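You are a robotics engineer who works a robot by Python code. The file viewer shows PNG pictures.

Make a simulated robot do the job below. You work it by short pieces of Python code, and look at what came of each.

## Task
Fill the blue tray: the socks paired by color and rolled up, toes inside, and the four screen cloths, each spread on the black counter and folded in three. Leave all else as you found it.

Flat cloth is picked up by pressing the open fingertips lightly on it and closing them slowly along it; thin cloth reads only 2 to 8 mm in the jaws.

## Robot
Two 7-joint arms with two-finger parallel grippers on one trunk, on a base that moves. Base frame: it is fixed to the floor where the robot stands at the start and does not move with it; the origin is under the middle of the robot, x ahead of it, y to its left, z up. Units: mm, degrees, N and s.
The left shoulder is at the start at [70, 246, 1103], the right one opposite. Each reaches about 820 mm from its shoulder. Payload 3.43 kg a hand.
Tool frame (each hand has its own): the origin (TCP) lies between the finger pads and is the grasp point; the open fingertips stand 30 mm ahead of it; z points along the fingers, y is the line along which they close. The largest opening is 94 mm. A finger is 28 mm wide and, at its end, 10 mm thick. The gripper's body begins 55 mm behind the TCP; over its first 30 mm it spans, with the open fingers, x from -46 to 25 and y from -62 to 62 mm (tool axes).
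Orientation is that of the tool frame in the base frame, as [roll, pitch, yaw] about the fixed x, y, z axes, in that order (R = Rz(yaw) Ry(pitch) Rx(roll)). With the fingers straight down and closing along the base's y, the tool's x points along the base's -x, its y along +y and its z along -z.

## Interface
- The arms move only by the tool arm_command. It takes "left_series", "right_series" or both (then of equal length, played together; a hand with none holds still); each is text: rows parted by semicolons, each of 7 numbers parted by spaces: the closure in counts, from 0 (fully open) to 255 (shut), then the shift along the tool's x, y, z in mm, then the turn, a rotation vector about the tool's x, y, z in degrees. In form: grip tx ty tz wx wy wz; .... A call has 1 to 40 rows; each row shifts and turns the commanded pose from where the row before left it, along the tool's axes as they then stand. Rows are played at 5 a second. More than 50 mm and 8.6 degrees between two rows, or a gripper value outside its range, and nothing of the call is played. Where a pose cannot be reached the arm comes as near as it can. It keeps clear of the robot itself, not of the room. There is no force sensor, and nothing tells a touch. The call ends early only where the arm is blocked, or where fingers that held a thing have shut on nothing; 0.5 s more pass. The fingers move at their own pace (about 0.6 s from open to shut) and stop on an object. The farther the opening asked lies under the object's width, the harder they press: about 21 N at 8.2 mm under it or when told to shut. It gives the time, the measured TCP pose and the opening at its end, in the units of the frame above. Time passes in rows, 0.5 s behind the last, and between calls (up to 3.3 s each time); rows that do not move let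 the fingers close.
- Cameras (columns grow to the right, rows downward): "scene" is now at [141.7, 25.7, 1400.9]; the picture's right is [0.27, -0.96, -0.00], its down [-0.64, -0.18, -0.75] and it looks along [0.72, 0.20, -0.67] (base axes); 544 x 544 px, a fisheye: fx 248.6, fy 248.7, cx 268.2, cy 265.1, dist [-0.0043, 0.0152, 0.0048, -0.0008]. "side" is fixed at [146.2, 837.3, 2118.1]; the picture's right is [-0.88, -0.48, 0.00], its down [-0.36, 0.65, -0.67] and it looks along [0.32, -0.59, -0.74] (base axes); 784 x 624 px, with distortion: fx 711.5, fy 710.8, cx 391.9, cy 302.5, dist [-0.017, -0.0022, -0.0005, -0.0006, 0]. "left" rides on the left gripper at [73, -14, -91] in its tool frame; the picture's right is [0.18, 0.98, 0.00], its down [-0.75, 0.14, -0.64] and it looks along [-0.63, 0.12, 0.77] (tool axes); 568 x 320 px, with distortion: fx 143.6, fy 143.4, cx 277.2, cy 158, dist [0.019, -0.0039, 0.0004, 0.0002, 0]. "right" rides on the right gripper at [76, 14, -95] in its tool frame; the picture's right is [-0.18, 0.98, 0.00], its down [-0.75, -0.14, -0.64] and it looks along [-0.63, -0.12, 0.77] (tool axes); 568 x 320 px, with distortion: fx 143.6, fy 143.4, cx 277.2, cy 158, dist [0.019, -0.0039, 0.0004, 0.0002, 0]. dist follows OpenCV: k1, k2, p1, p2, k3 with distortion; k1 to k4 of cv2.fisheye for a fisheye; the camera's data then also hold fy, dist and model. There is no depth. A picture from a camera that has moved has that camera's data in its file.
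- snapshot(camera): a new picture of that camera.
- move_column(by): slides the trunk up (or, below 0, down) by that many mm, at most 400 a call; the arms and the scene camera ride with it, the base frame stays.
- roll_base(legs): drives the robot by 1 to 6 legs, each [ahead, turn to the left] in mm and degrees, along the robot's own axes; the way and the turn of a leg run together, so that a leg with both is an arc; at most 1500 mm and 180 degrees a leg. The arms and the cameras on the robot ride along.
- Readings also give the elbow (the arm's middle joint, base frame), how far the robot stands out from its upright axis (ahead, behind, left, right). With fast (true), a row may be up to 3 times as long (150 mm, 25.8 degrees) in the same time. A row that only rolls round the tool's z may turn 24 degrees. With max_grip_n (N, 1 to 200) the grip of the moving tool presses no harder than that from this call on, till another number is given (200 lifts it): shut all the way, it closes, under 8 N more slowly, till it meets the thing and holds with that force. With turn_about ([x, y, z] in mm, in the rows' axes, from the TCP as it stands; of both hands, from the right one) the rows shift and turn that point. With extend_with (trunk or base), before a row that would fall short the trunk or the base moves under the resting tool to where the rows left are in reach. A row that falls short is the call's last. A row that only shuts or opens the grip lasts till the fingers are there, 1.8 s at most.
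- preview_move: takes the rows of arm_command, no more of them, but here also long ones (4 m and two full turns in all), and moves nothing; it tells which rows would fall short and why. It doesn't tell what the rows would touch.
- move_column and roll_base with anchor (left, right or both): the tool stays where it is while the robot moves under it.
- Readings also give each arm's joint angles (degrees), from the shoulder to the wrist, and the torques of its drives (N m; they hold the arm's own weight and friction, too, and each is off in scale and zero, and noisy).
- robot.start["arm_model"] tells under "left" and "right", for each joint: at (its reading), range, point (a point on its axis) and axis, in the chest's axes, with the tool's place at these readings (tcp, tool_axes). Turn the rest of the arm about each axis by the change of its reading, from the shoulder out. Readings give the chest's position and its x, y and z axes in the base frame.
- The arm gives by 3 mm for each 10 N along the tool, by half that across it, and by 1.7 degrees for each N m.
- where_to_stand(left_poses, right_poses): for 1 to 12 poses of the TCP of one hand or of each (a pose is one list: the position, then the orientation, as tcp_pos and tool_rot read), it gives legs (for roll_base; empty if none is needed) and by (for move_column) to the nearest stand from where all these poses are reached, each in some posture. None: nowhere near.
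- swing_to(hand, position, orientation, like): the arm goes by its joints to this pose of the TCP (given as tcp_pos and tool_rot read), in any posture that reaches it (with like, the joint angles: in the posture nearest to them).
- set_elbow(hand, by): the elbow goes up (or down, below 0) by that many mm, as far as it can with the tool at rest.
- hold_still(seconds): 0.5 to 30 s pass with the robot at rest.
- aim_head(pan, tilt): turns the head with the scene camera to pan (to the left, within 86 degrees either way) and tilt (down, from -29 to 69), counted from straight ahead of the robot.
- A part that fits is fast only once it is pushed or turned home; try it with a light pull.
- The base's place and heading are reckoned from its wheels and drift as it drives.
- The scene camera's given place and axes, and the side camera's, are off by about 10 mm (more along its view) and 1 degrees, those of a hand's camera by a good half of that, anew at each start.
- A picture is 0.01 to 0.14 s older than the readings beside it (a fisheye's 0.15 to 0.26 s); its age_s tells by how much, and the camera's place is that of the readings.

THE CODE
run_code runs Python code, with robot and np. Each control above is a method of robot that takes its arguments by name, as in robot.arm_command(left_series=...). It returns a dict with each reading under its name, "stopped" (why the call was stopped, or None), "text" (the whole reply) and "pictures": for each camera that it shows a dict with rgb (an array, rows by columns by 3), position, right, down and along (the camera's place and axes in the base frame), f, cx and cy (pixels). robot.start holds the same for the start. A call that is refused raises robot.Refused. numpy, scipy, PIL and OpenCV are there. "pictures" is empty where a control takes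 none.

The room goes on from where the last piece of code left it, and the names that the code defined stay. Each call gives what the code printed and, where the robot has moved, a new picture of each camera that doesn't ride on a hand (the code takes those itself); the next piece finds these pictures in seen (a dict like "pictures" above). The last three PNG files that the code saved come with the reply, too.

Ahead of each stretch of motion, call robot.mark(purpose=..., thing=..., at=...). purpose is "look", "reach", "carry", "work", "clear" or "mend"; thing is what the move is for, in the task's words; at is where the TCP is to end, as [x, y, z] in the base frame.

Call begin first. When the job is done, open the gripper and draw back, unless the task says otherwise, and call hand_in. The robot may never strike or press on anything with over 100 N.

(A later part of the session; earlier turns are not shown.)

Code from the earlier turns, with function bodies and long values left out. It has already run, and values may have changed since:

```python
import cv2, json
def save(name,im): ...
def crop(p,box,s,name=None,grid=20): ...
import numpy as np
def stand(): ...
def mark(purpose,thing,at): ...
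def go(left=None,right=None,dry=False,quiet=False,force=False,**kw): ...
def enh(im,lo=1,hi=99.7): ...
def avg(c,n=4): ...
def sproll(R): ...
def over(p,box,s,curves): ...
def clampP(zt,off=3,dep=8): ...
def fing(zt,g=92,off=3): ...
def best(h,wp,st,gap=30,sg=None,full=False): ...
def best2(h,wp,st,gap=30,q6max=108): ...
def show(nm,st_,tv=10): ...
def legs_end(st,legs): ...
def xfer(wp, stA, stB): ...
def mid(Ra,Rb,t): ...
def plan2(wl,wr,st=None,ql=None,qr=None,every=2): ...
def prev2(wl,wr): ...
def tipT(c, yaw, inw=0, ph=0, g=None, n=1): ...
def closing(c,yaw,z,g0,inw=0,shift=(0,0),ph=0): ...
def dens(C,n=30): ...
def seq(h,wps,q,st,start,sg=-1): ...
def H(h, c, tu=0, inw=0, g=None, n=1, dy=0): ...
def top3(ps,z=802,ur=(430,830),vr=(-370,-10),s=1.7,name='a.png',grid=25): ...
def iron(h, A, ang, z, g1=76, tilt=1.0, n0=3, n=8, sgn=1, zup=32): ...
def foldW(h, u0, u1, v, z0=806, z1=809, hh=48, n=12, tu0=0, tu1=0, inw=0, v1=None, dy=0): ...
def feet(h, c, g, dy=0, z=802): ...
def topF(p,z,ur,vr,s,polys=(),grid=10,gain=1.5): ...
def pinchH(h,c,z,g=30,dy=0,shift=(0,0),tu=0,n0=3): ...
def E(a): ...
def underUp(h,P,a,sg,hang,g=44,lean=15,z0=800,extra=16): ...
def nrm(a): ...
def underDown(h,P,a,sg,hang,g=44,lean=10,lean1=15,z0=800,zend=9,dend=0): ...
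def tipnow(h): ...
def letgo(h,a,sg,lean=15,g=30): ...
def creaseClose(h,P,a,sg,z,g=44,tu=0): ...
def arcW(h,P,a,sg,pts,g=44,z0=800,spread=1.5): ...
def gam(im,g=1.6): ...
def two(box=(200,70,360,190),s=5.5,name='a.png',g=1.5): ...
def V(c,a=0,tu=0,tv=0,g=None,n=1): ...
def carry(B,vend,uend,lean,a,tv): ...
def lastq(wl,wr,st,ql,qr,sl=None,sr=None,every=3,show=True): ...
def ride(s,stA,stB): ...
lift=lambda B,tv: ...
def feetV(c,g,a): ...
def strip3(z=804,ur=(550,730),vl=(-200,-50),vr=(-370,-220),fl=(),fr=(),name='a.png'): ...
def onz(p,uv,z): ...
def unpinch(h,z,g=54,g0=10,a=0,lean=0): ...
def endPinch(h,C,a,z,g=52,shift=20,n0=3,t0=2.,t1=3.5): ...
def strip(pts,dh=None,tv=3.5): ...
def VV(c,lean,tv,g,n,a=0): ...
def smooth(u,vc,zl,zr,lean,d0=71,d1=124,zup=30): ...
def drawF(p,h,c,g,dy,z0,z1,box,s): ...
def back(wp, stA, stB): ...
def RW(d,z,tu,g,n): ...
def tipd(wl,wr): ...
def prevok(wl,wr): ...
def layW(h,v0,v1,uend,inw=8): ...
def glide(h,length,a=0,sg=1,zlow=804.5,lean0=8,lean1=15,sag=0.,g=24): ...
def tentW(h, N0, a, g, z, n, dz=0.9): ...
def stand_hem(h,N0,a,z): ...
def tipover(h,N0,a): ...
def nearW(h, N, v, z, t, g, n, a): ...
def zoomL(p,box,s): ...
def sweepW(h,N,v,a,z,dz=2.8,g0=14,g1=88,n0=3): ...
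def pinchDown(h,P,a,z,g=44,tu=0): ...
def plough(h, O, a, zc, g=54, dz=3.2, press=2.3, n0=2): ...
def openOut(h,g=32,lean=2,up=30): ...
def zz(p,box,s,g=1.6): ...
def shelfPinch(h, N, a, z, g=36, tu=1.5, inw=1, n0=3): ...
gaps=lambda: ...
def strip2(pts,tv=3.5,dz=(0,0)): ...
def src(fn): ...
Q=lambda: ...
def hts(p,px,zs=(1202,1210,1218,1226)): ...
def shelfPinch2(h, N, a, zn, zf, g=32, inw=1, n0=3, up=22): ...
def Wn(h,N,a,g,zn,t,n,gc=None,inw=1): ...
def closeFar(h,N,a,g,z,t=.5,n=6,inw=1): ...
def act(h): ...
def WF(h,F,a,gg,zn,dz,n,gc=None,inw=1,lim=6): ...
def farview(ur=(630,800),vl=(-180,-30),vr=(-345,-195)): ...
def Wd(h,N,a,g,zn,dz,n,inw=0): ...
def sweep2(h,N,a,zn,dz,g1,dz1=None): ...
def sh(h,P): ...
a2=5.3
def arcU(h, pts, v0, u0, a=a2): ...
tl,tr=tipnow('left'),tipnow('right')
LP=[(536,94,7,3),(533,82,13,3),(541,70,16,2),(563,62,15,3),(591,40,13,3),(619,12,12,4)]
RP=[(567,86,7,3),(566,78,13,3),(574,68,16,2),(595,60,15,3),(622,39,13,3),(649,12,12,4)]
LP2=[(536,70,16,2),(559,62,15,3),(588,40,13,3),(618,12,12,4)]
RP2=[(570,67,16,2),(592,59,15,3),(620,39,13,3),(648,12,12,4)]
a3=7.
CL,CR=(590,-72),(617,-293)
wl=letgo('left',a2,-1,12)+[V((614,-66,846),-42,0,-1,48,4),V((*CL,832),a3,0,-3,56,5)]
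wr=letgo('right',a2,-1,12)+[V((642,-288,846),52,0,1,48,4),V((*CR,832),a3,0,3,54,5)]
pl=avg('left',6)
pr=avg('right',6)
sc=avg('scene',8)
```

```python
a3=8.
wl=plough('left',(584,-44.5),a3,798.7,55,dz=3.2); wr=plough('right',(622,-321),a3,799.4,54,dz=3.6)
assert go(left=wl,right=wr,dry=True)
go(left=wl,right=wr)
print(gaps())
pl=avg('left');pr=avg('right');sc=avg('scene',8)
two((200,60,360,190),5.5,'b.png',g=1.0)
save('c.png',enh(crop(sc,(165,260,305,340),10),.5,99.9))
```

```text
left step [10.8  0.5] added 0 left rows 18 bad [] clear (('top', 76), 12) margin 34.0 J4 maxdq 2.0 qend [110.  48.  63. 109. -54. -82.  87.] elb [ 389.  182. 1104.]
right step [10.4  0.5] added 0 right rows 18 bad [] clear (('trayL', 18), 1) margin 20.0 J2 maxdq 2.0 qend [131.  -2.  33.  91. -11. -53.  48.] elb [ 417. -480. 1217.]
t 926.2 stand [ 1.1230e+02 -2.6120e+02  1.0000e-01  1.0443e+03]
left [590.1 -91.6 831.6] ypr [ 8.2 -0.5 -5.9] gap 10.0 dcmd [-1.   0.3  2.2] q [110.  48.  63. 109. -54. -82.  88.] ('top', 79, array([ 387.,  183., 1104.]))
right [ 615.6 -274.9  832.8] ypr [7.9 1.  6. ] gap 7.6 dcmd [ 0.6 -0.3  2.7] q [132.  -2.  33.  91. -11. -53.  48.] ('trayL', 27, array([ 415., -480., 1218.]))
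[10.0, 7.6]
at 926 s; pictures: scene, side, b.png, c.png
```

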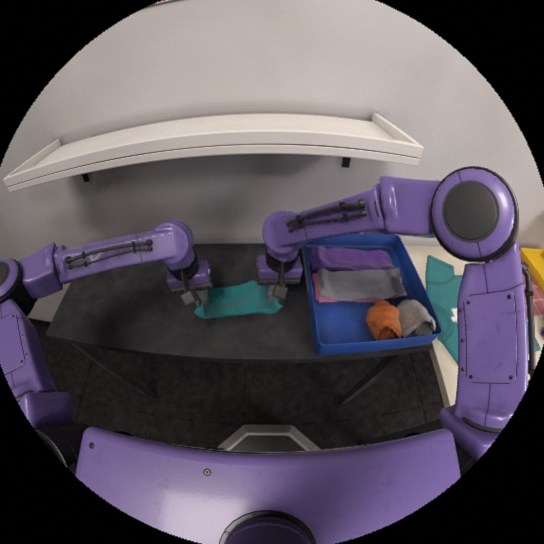

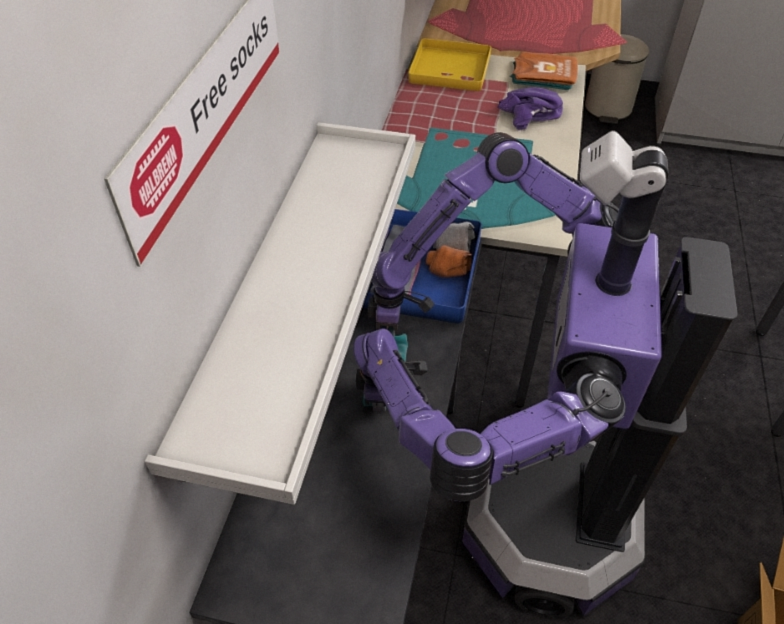

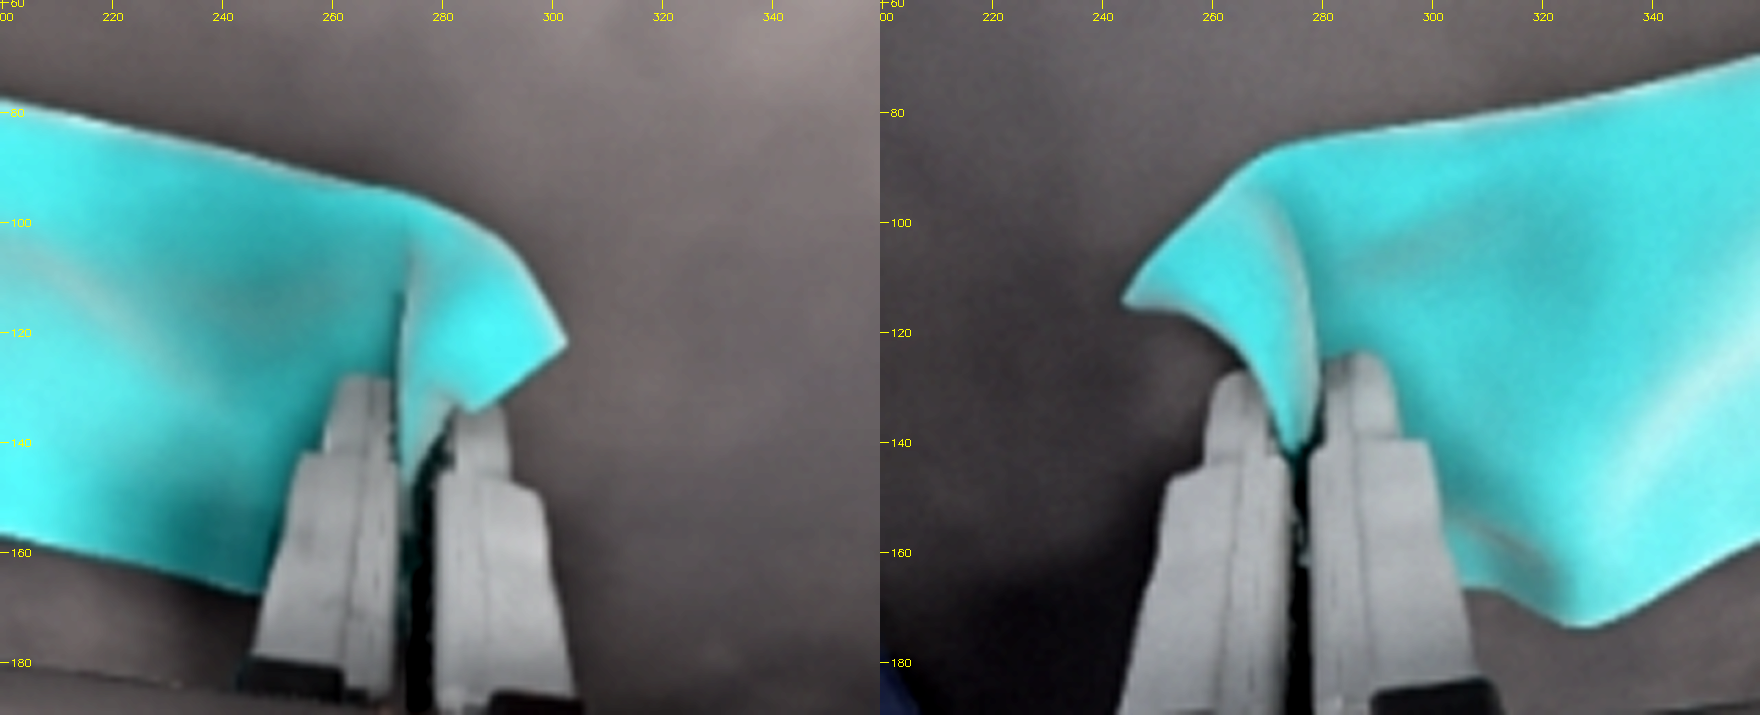

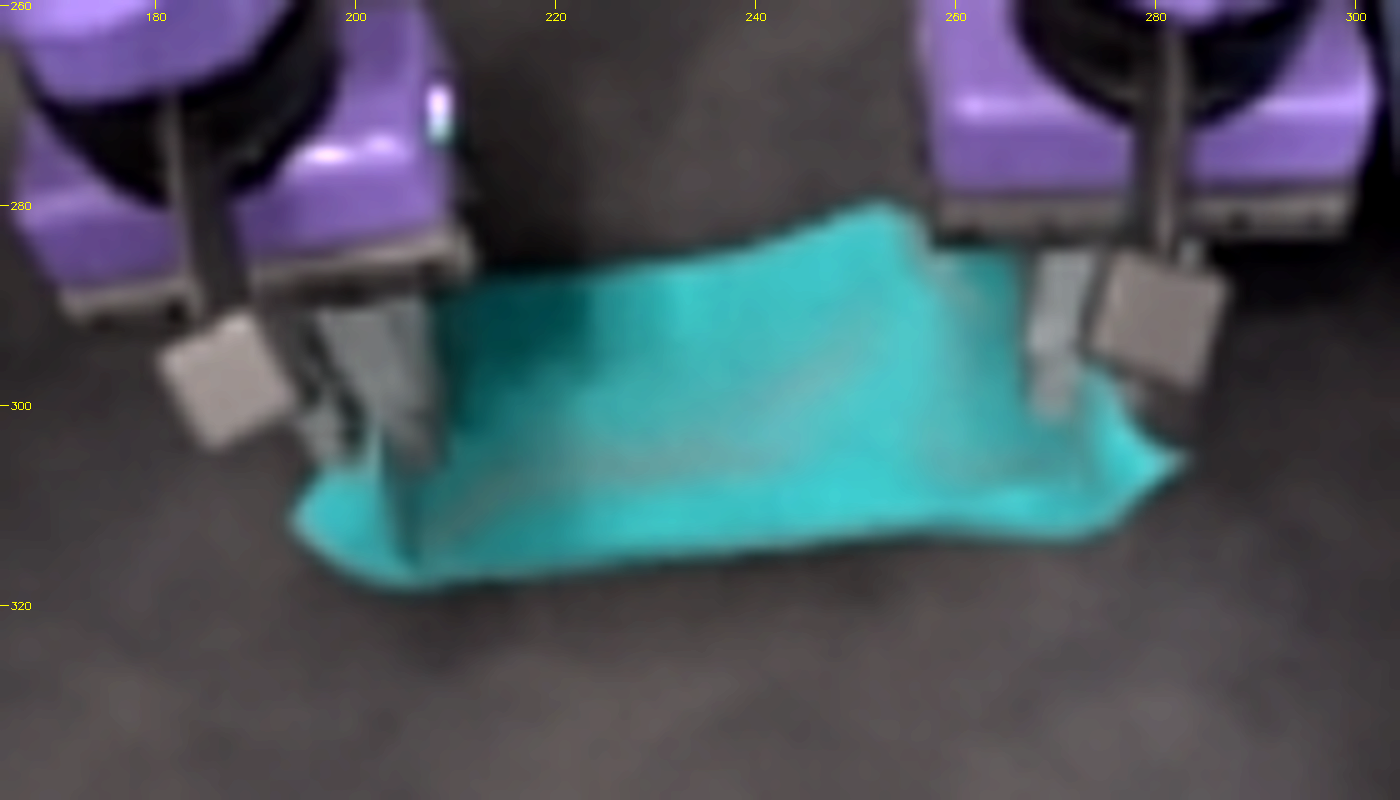

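```python
tl,tr=tipnow('left'),tipnow('right'); cc=(tl+tr)/2; dvec=(tl-tr)[:2]/2; DU=float(dvec@E(a3)); DH=float(dvec@nrm(a3)); print(cc,DU,DH)
mark('carry','folded teal screen cloth',(648,-519,852))
wl,wr=strip2([(cc[0]-1,cc[1]-1,815,a3,1,2,DH),(cc[0],cc[1]-12,852,a3-1,7,3,DH+1.5),(607,-230,896,4,16,5,DH+3)],tv=4.5)
assert go(left=wl,right=wr,dry=True)
go(left=wl,right=wr)
print(gaps())
pl=avg('left');pr=avg('right');sc=avg('scene',8);sd=avg('side',4)
two((150,20,410,200),3.5,'b.png',g=1.0)
save('c.png',enh(crop(sc,(180,240,320,330),10),.5,99.9))
save('a.png',zz(sd,(340,290,440,400),8,1.0))
```

```text
[ 603.06958655 -183.24513403  799.89075617] 0.42558790163915367 89.04884942176335
left step [13.8  2. ] added 0 left rows 10 bad [] clear (('rimF', 43), 8) margin 27.0 J4 maxdq 2.0 qend [120.  44.  68. 117. -60. -86. 100.] elb [ 383.  168. 1148.]
right step [14.4  2.1] added 0 right rows 10 bad [] clear (('trayL', 32), 0) margin 18.0 J1 maxdq 3.0 qend [152.   7.  32. 109. -24. -44.  59.] elb [ 339. -525. 1289.]
t 928.7 stand [ 1.1320e+02 -2.6100e+02  1.0000e-01  1.0442e+03]
left [ 591.8 -136.   924.4] ypr [ 3.9 15.9 -4.4] gap 8.9 dcmd [-0.8  0.4 -0.3] q [121.  44.  68. 117. -60. -85.  99.] ('rimF', 44, array([ 382.,  168., 1152.]))
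right [ 604.7 -324.4  924.8] ypr [ 4.  15.8  4.2] gap 5.1 dcmd [-0.2  0.3  0.1] q [155.   3.  30. 109. -18. -42.  53.] ('rimF', 34, array([ 331., -508., 1295.]))
[8.9, 5.1]
at 929 s; pictures: scene, side, b.png, c.png, a.png
```

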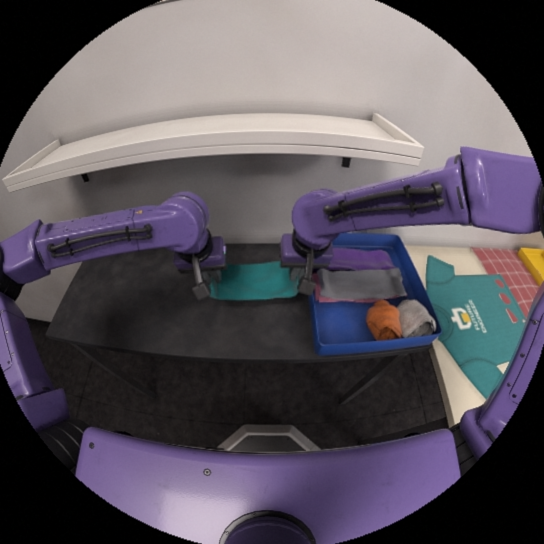

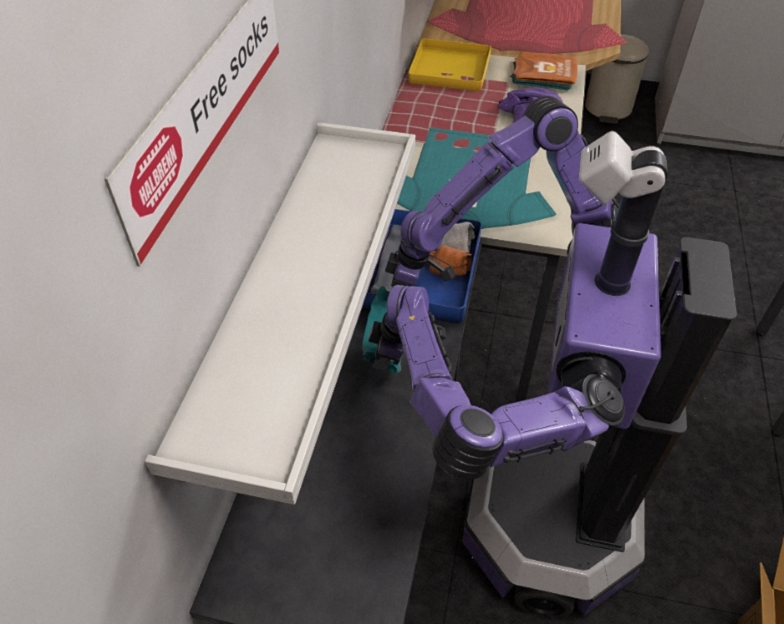

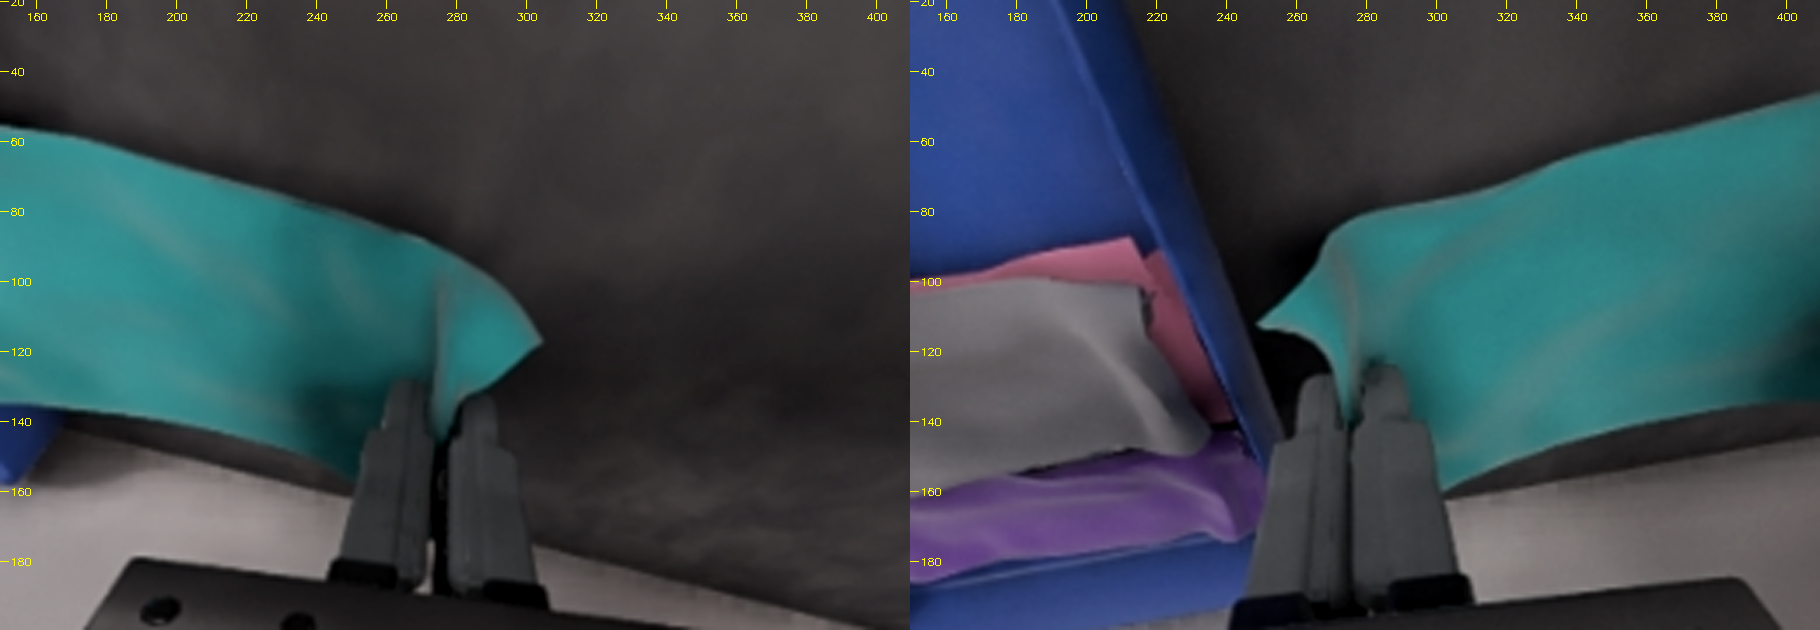

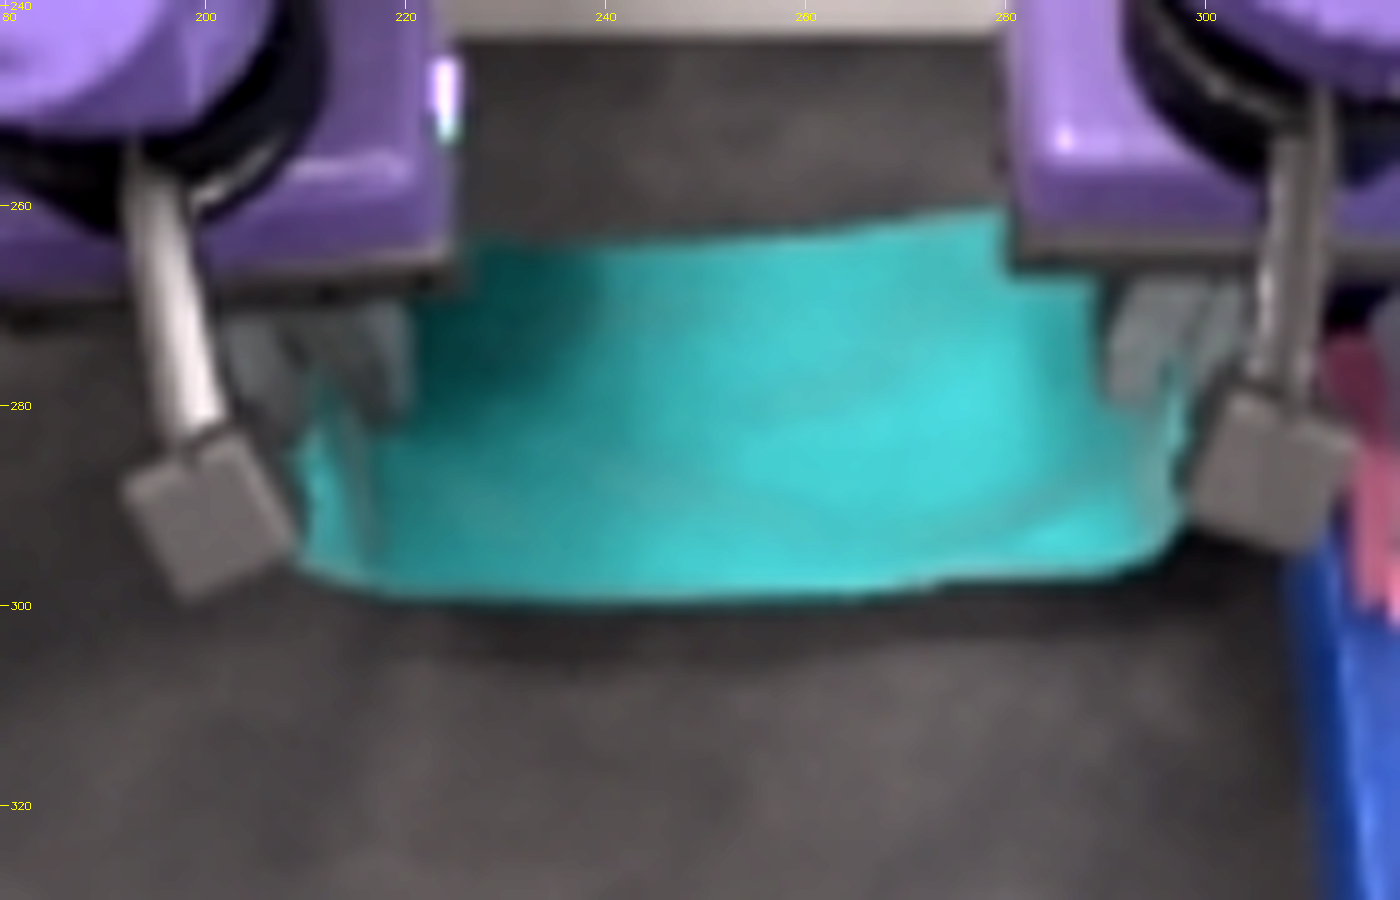

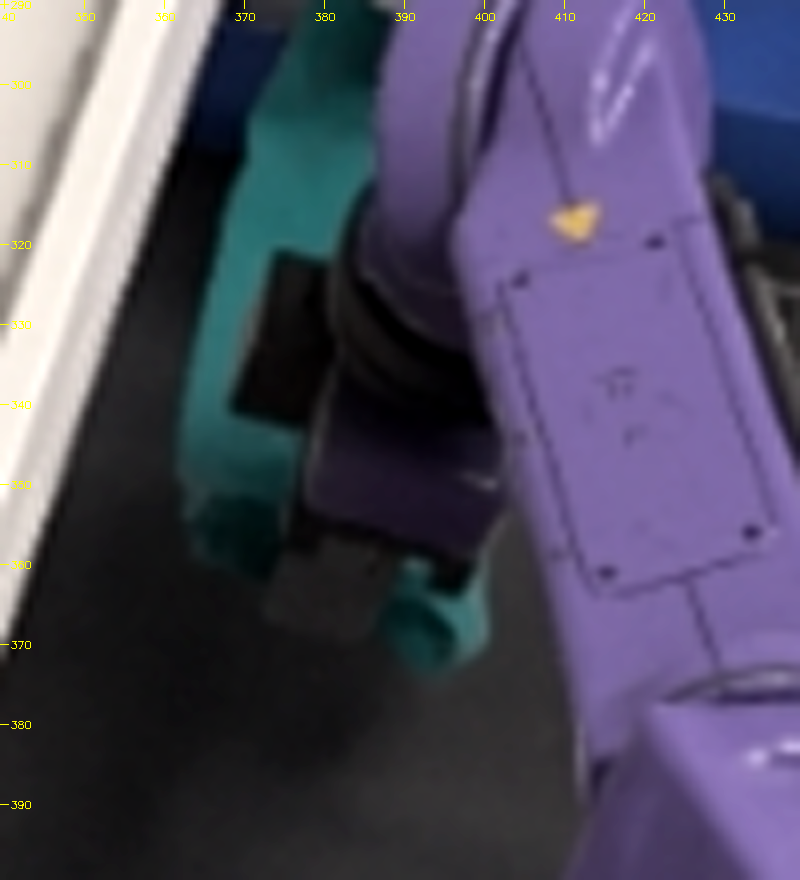

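```python
pts=[(614,-320,904,2,18,5,DH+3.5),(627,-440,904,1,18,6,DH+4),(642,-508,893,0,16,4,DH+4.5),(648,-518,860,0,10,3,DH+5),(648,-518,842,0,6,2,DH+5)]
wl,wr=strip2(pts)
print(go(left=wl,right=wr,dry=True)); assert prevok(wl,wr)
go(left=wl,right=wr,force=True)
pl=avg('left',3); pr=avg('right',3); sc=avg('scene',3)
print(gaps())
save('a.png',np.hstack([cv2.resize(gam(p['rgb'],1.1),None,fx=1.65,fy=1.65,interpolation=cv2.INTER_CUBIC) for p in(pl,pr)]))
save('b.png',zz(sc,(290,220,450,370),7,1.1))
```

```text
left step [21.1  2. ] added 0 left rows 20 bad [] clear (('rimF', 22), 13) margin 6.0 J2 maxdq 6.0 qend [ 98. -17.  80.  48. -51. -96.  93.] elb [ 450. -125. 1077.]
right step [21.1  2. ] added 0 right rows 20 bad [] clear (('rimF', 29), 8) margin 8.0 J1 maxdq 4.0 qend [145.  43.  14.  98. -32. -63.  34.] elb [ 331. -697. 1208.]
True
every row is in reach
t 933.3 stand [ 1.1340e+02 -2.6140e+02  1.0000e-01  1.0442e+03]
left [ 644.4 -422.2  871.2] ypr [-0.1  6.  -3.3] gap 8.9 dcmd [-0.9 -0.  -0.6] q [101. -17.  74.  49. -45. -92.  91.] ('trayL', 45, array([ 448., -127., 1089.]))
right [ 643.9 -613.8  871.8] ypr [0.  6.  3.7] gap 5.1 dcmd [-0.5  0.1  0. ] q [148.  34.   7.  98. -23. -57.  26.] ('trayR', 49, array([ 338., -668., 1232.]))
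[8.9, 5.1]
at 933 s; pictures: scene, side, a.png, b.png
```

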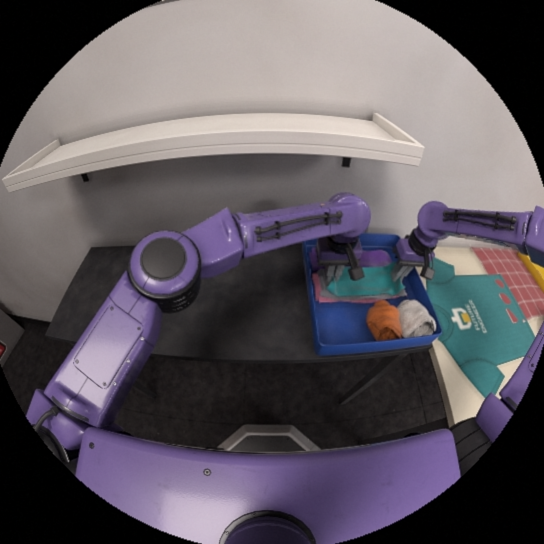

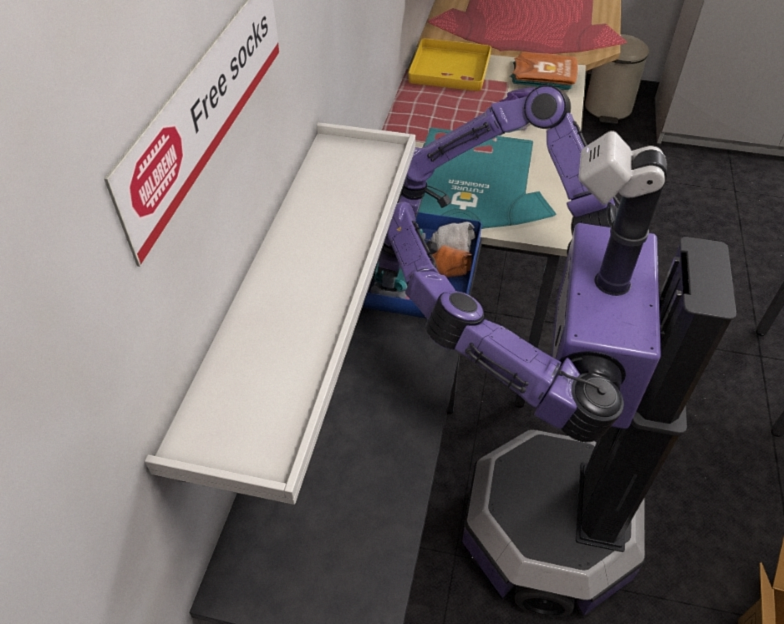

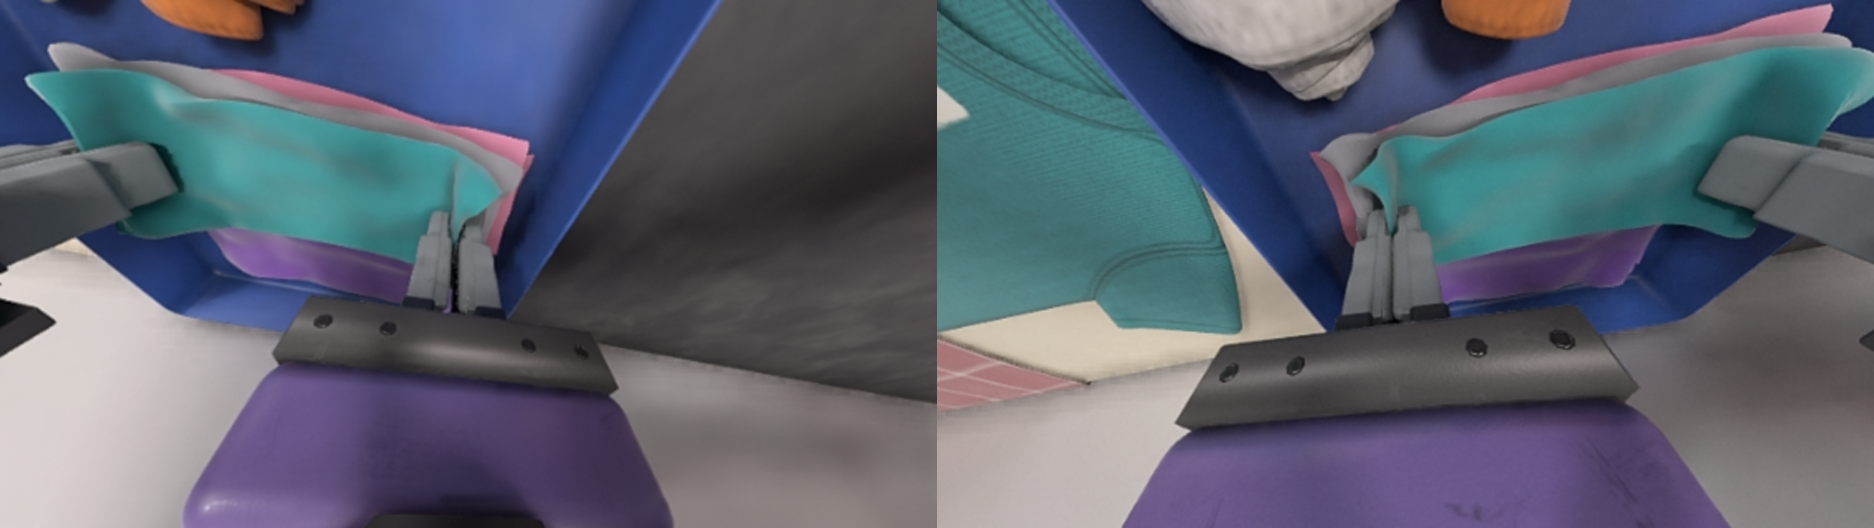

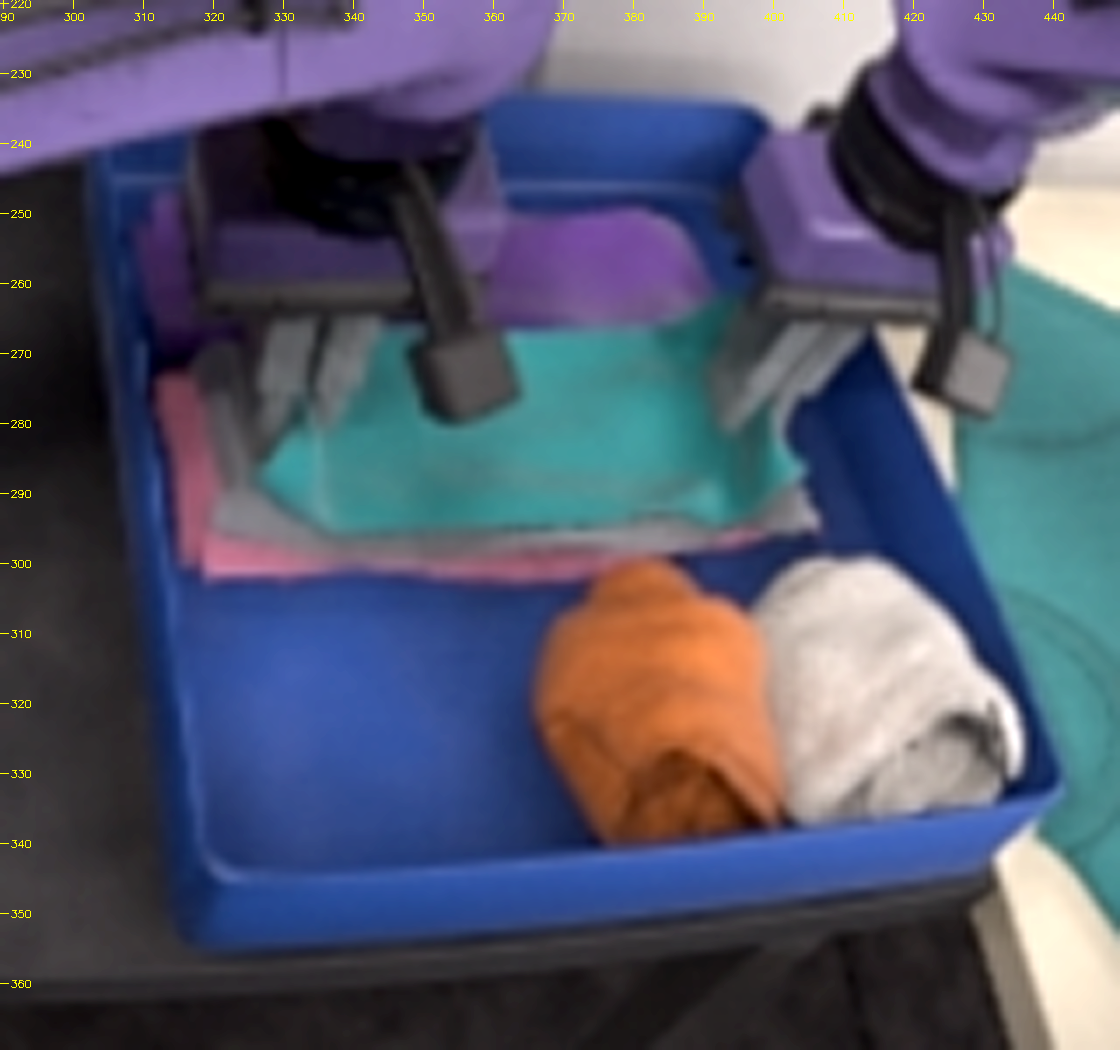

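```python
wl,wr=strip2([(646.5,-518,823,0,2,3,DH+6)])
assert prevok(wl,wr)
go(left=wl,right=wr,force=True)
def openOut2(h,g0,g=33,lean=2,up=30):
    t=tipnow(h); s=(1 if h=='left' else -1); d=np.array([0,s*1.]); g1=g0+9
    return [VV((*(t[:2]+d*4.5),t[2]+.5),lean,-s*2,g1,2),VV((*(t[:2]+d*(g-g0)/2),t[2]+.5),lean,0,g,3),VV((*(t[:2]+d*((g-g0)/2-2)),t[2]+up),lean+2,0,g+3,3)]
wl,wr=openOut2('left',gaps()[0],35),openOut2('right',gaps()[1],32)
print(go(left=wl,right=wr,dry=True)); assert prevok(wl,wr)
mark('clear','teal screen cloth',tuple(wl[-1][1]))
go(left=wl,right=wr,force=True)
pl=avg('left',3); pr=avg('right',3); sc=avg('scene',3)
save('a.png',np.hstack([cv2.resize(gam(p['rgb'],1.1),None,fx=1.65,fy=1.65,interpolation=cv2.INTER_CUBIC) for p in(pl,pr)]))
save('b.png',zz(sc,(290,220,450,370),7,1.1))
```

```text
every row is in reach
t 934.4 stand [ 1.1350e+02 -2.6120e+02  1.0000e-01  1.0442e+03]
left [ 645.  -421.   852.6] ypr [ 0.1  1.9 -3.3] gap 8.9 dcmd [-0.9  0.1 -0.3] q [ 98. -19.  74.  43. -42. -95.  88.] ('trayL', 42, array([ 446., -136., 1073.]))
right [ 645.3 -614.7  853.9] ypr [-0.1  2.2  3.6] gap 5.1 dcmd [0.3 0.2 1. ] q [143.  34.   8.  94. -20. -60.  25.] ('trayR', 46, array([ 355., -664., 1220.]))
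left step [13.3  0.8] added 0 left rows 8 bad [] clear (('trayL', 13), 4) margin 4.0 J2 maxdq 2.0 qend [  95.  -18.   87.   45.  -53. -107.   96.] elb [ 449. -130. 1067.]
right step [13.3  0.7] added 0 right rows 8 bad [] clear (('trayR', 19), 4) margin 22.0 J1 maxdq 2.0 qend [148.  33.   7.  96. -23. -62.  28.] elb [ 340. -661. 1236.]
True
every row is in reach
t 937.1 stand [ 1.1360e+02 -2.6130e+02  1.0000e-01  1.0449e+03]
left [ 644.3 -411.7  882.3] ypr [0.2 4.  0. ] gap 38.3 dcmd [-0.6  0.2 -0.6] q [ 102.  -18.   75.   45.  -42. -100.   92.] ('trayL', 18, array([ 445., -133., 1091.]))
right [ 644.2 -624.6  883.2] ypr [-0.   4.   0.1] gap 35.4 dcmd [ 0.2 -0.1  0.3] q [148.  32.   6.  96. -22. -62.  28.] ('trayR', 23, array([ 340., -660., 1238.]))
at 937 s; pictures: scene, side, a.png, b.png
```

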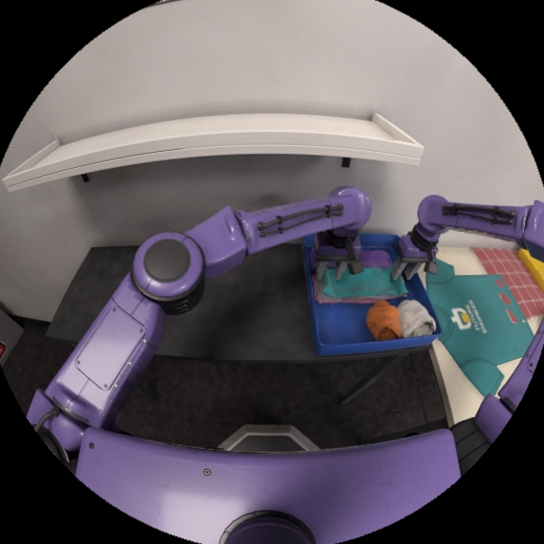

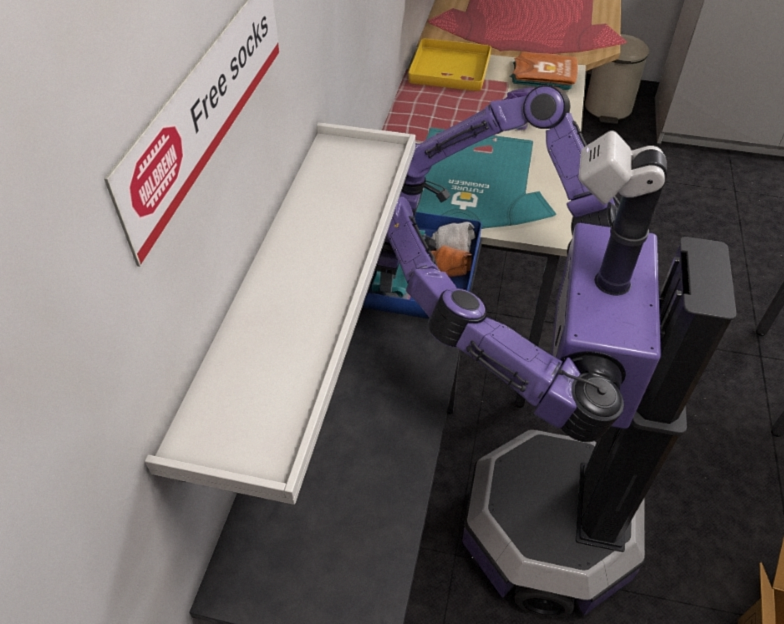

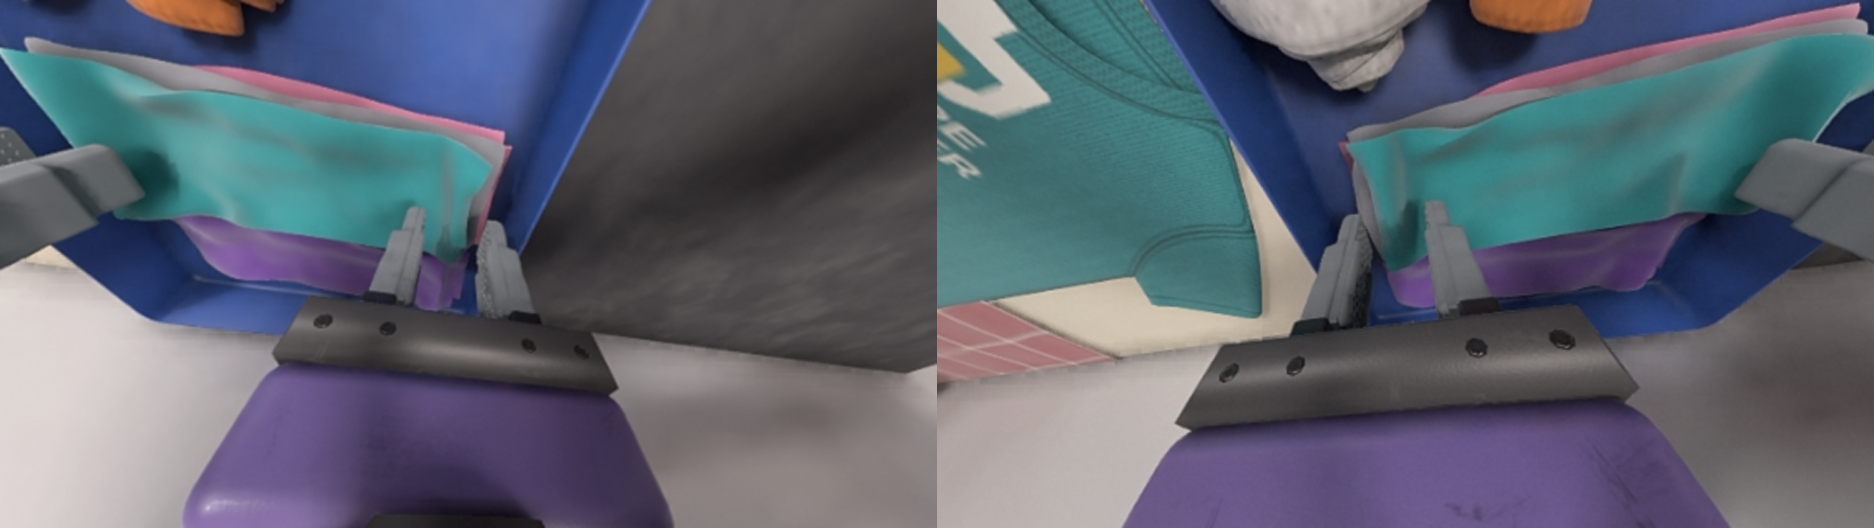

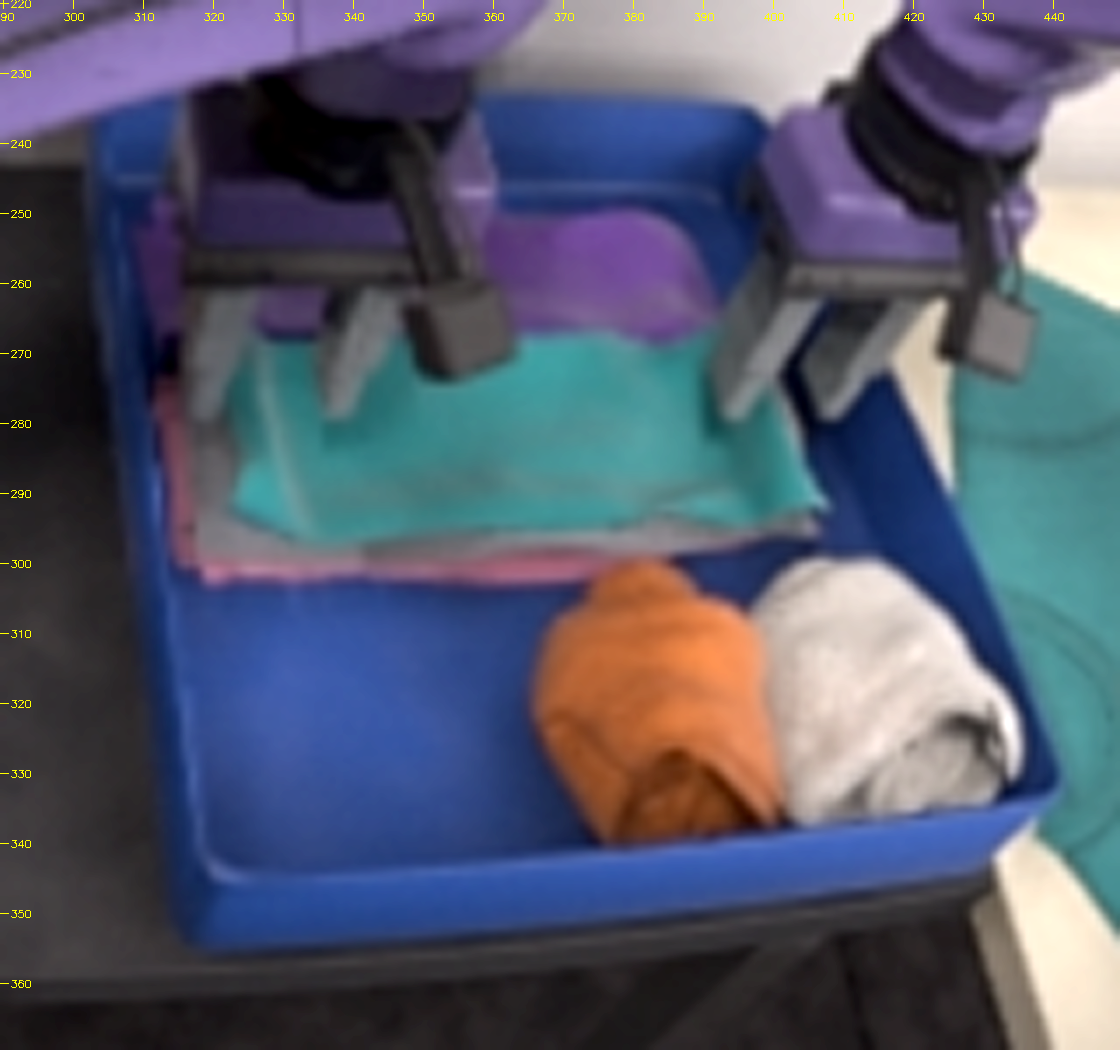

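```python
pl=avg('left',10); pr=avg('right',10); sd=avg('side',10); sc=avg('scene',10)
save('a.png',zz(pl,(215,65,325,175),9,1.0))
save('b.png',np.hstack([zz(pr,(470,0,568,140),6,1.0),zz(sd,(360,250,430,320),12,1.0)]))
save('c.png',np.hstack([gam(enh(topF(pl,822,(585,720),(-480,-365),6,gain=1.0),.5,99.7),1),gam(enh(topF(pr,822,(585,720),(-675,-560),6,gain=1.0),.5,99.7),1)]))
```

```text
at 937 s; pictures: a.png, b.png, c.png
```

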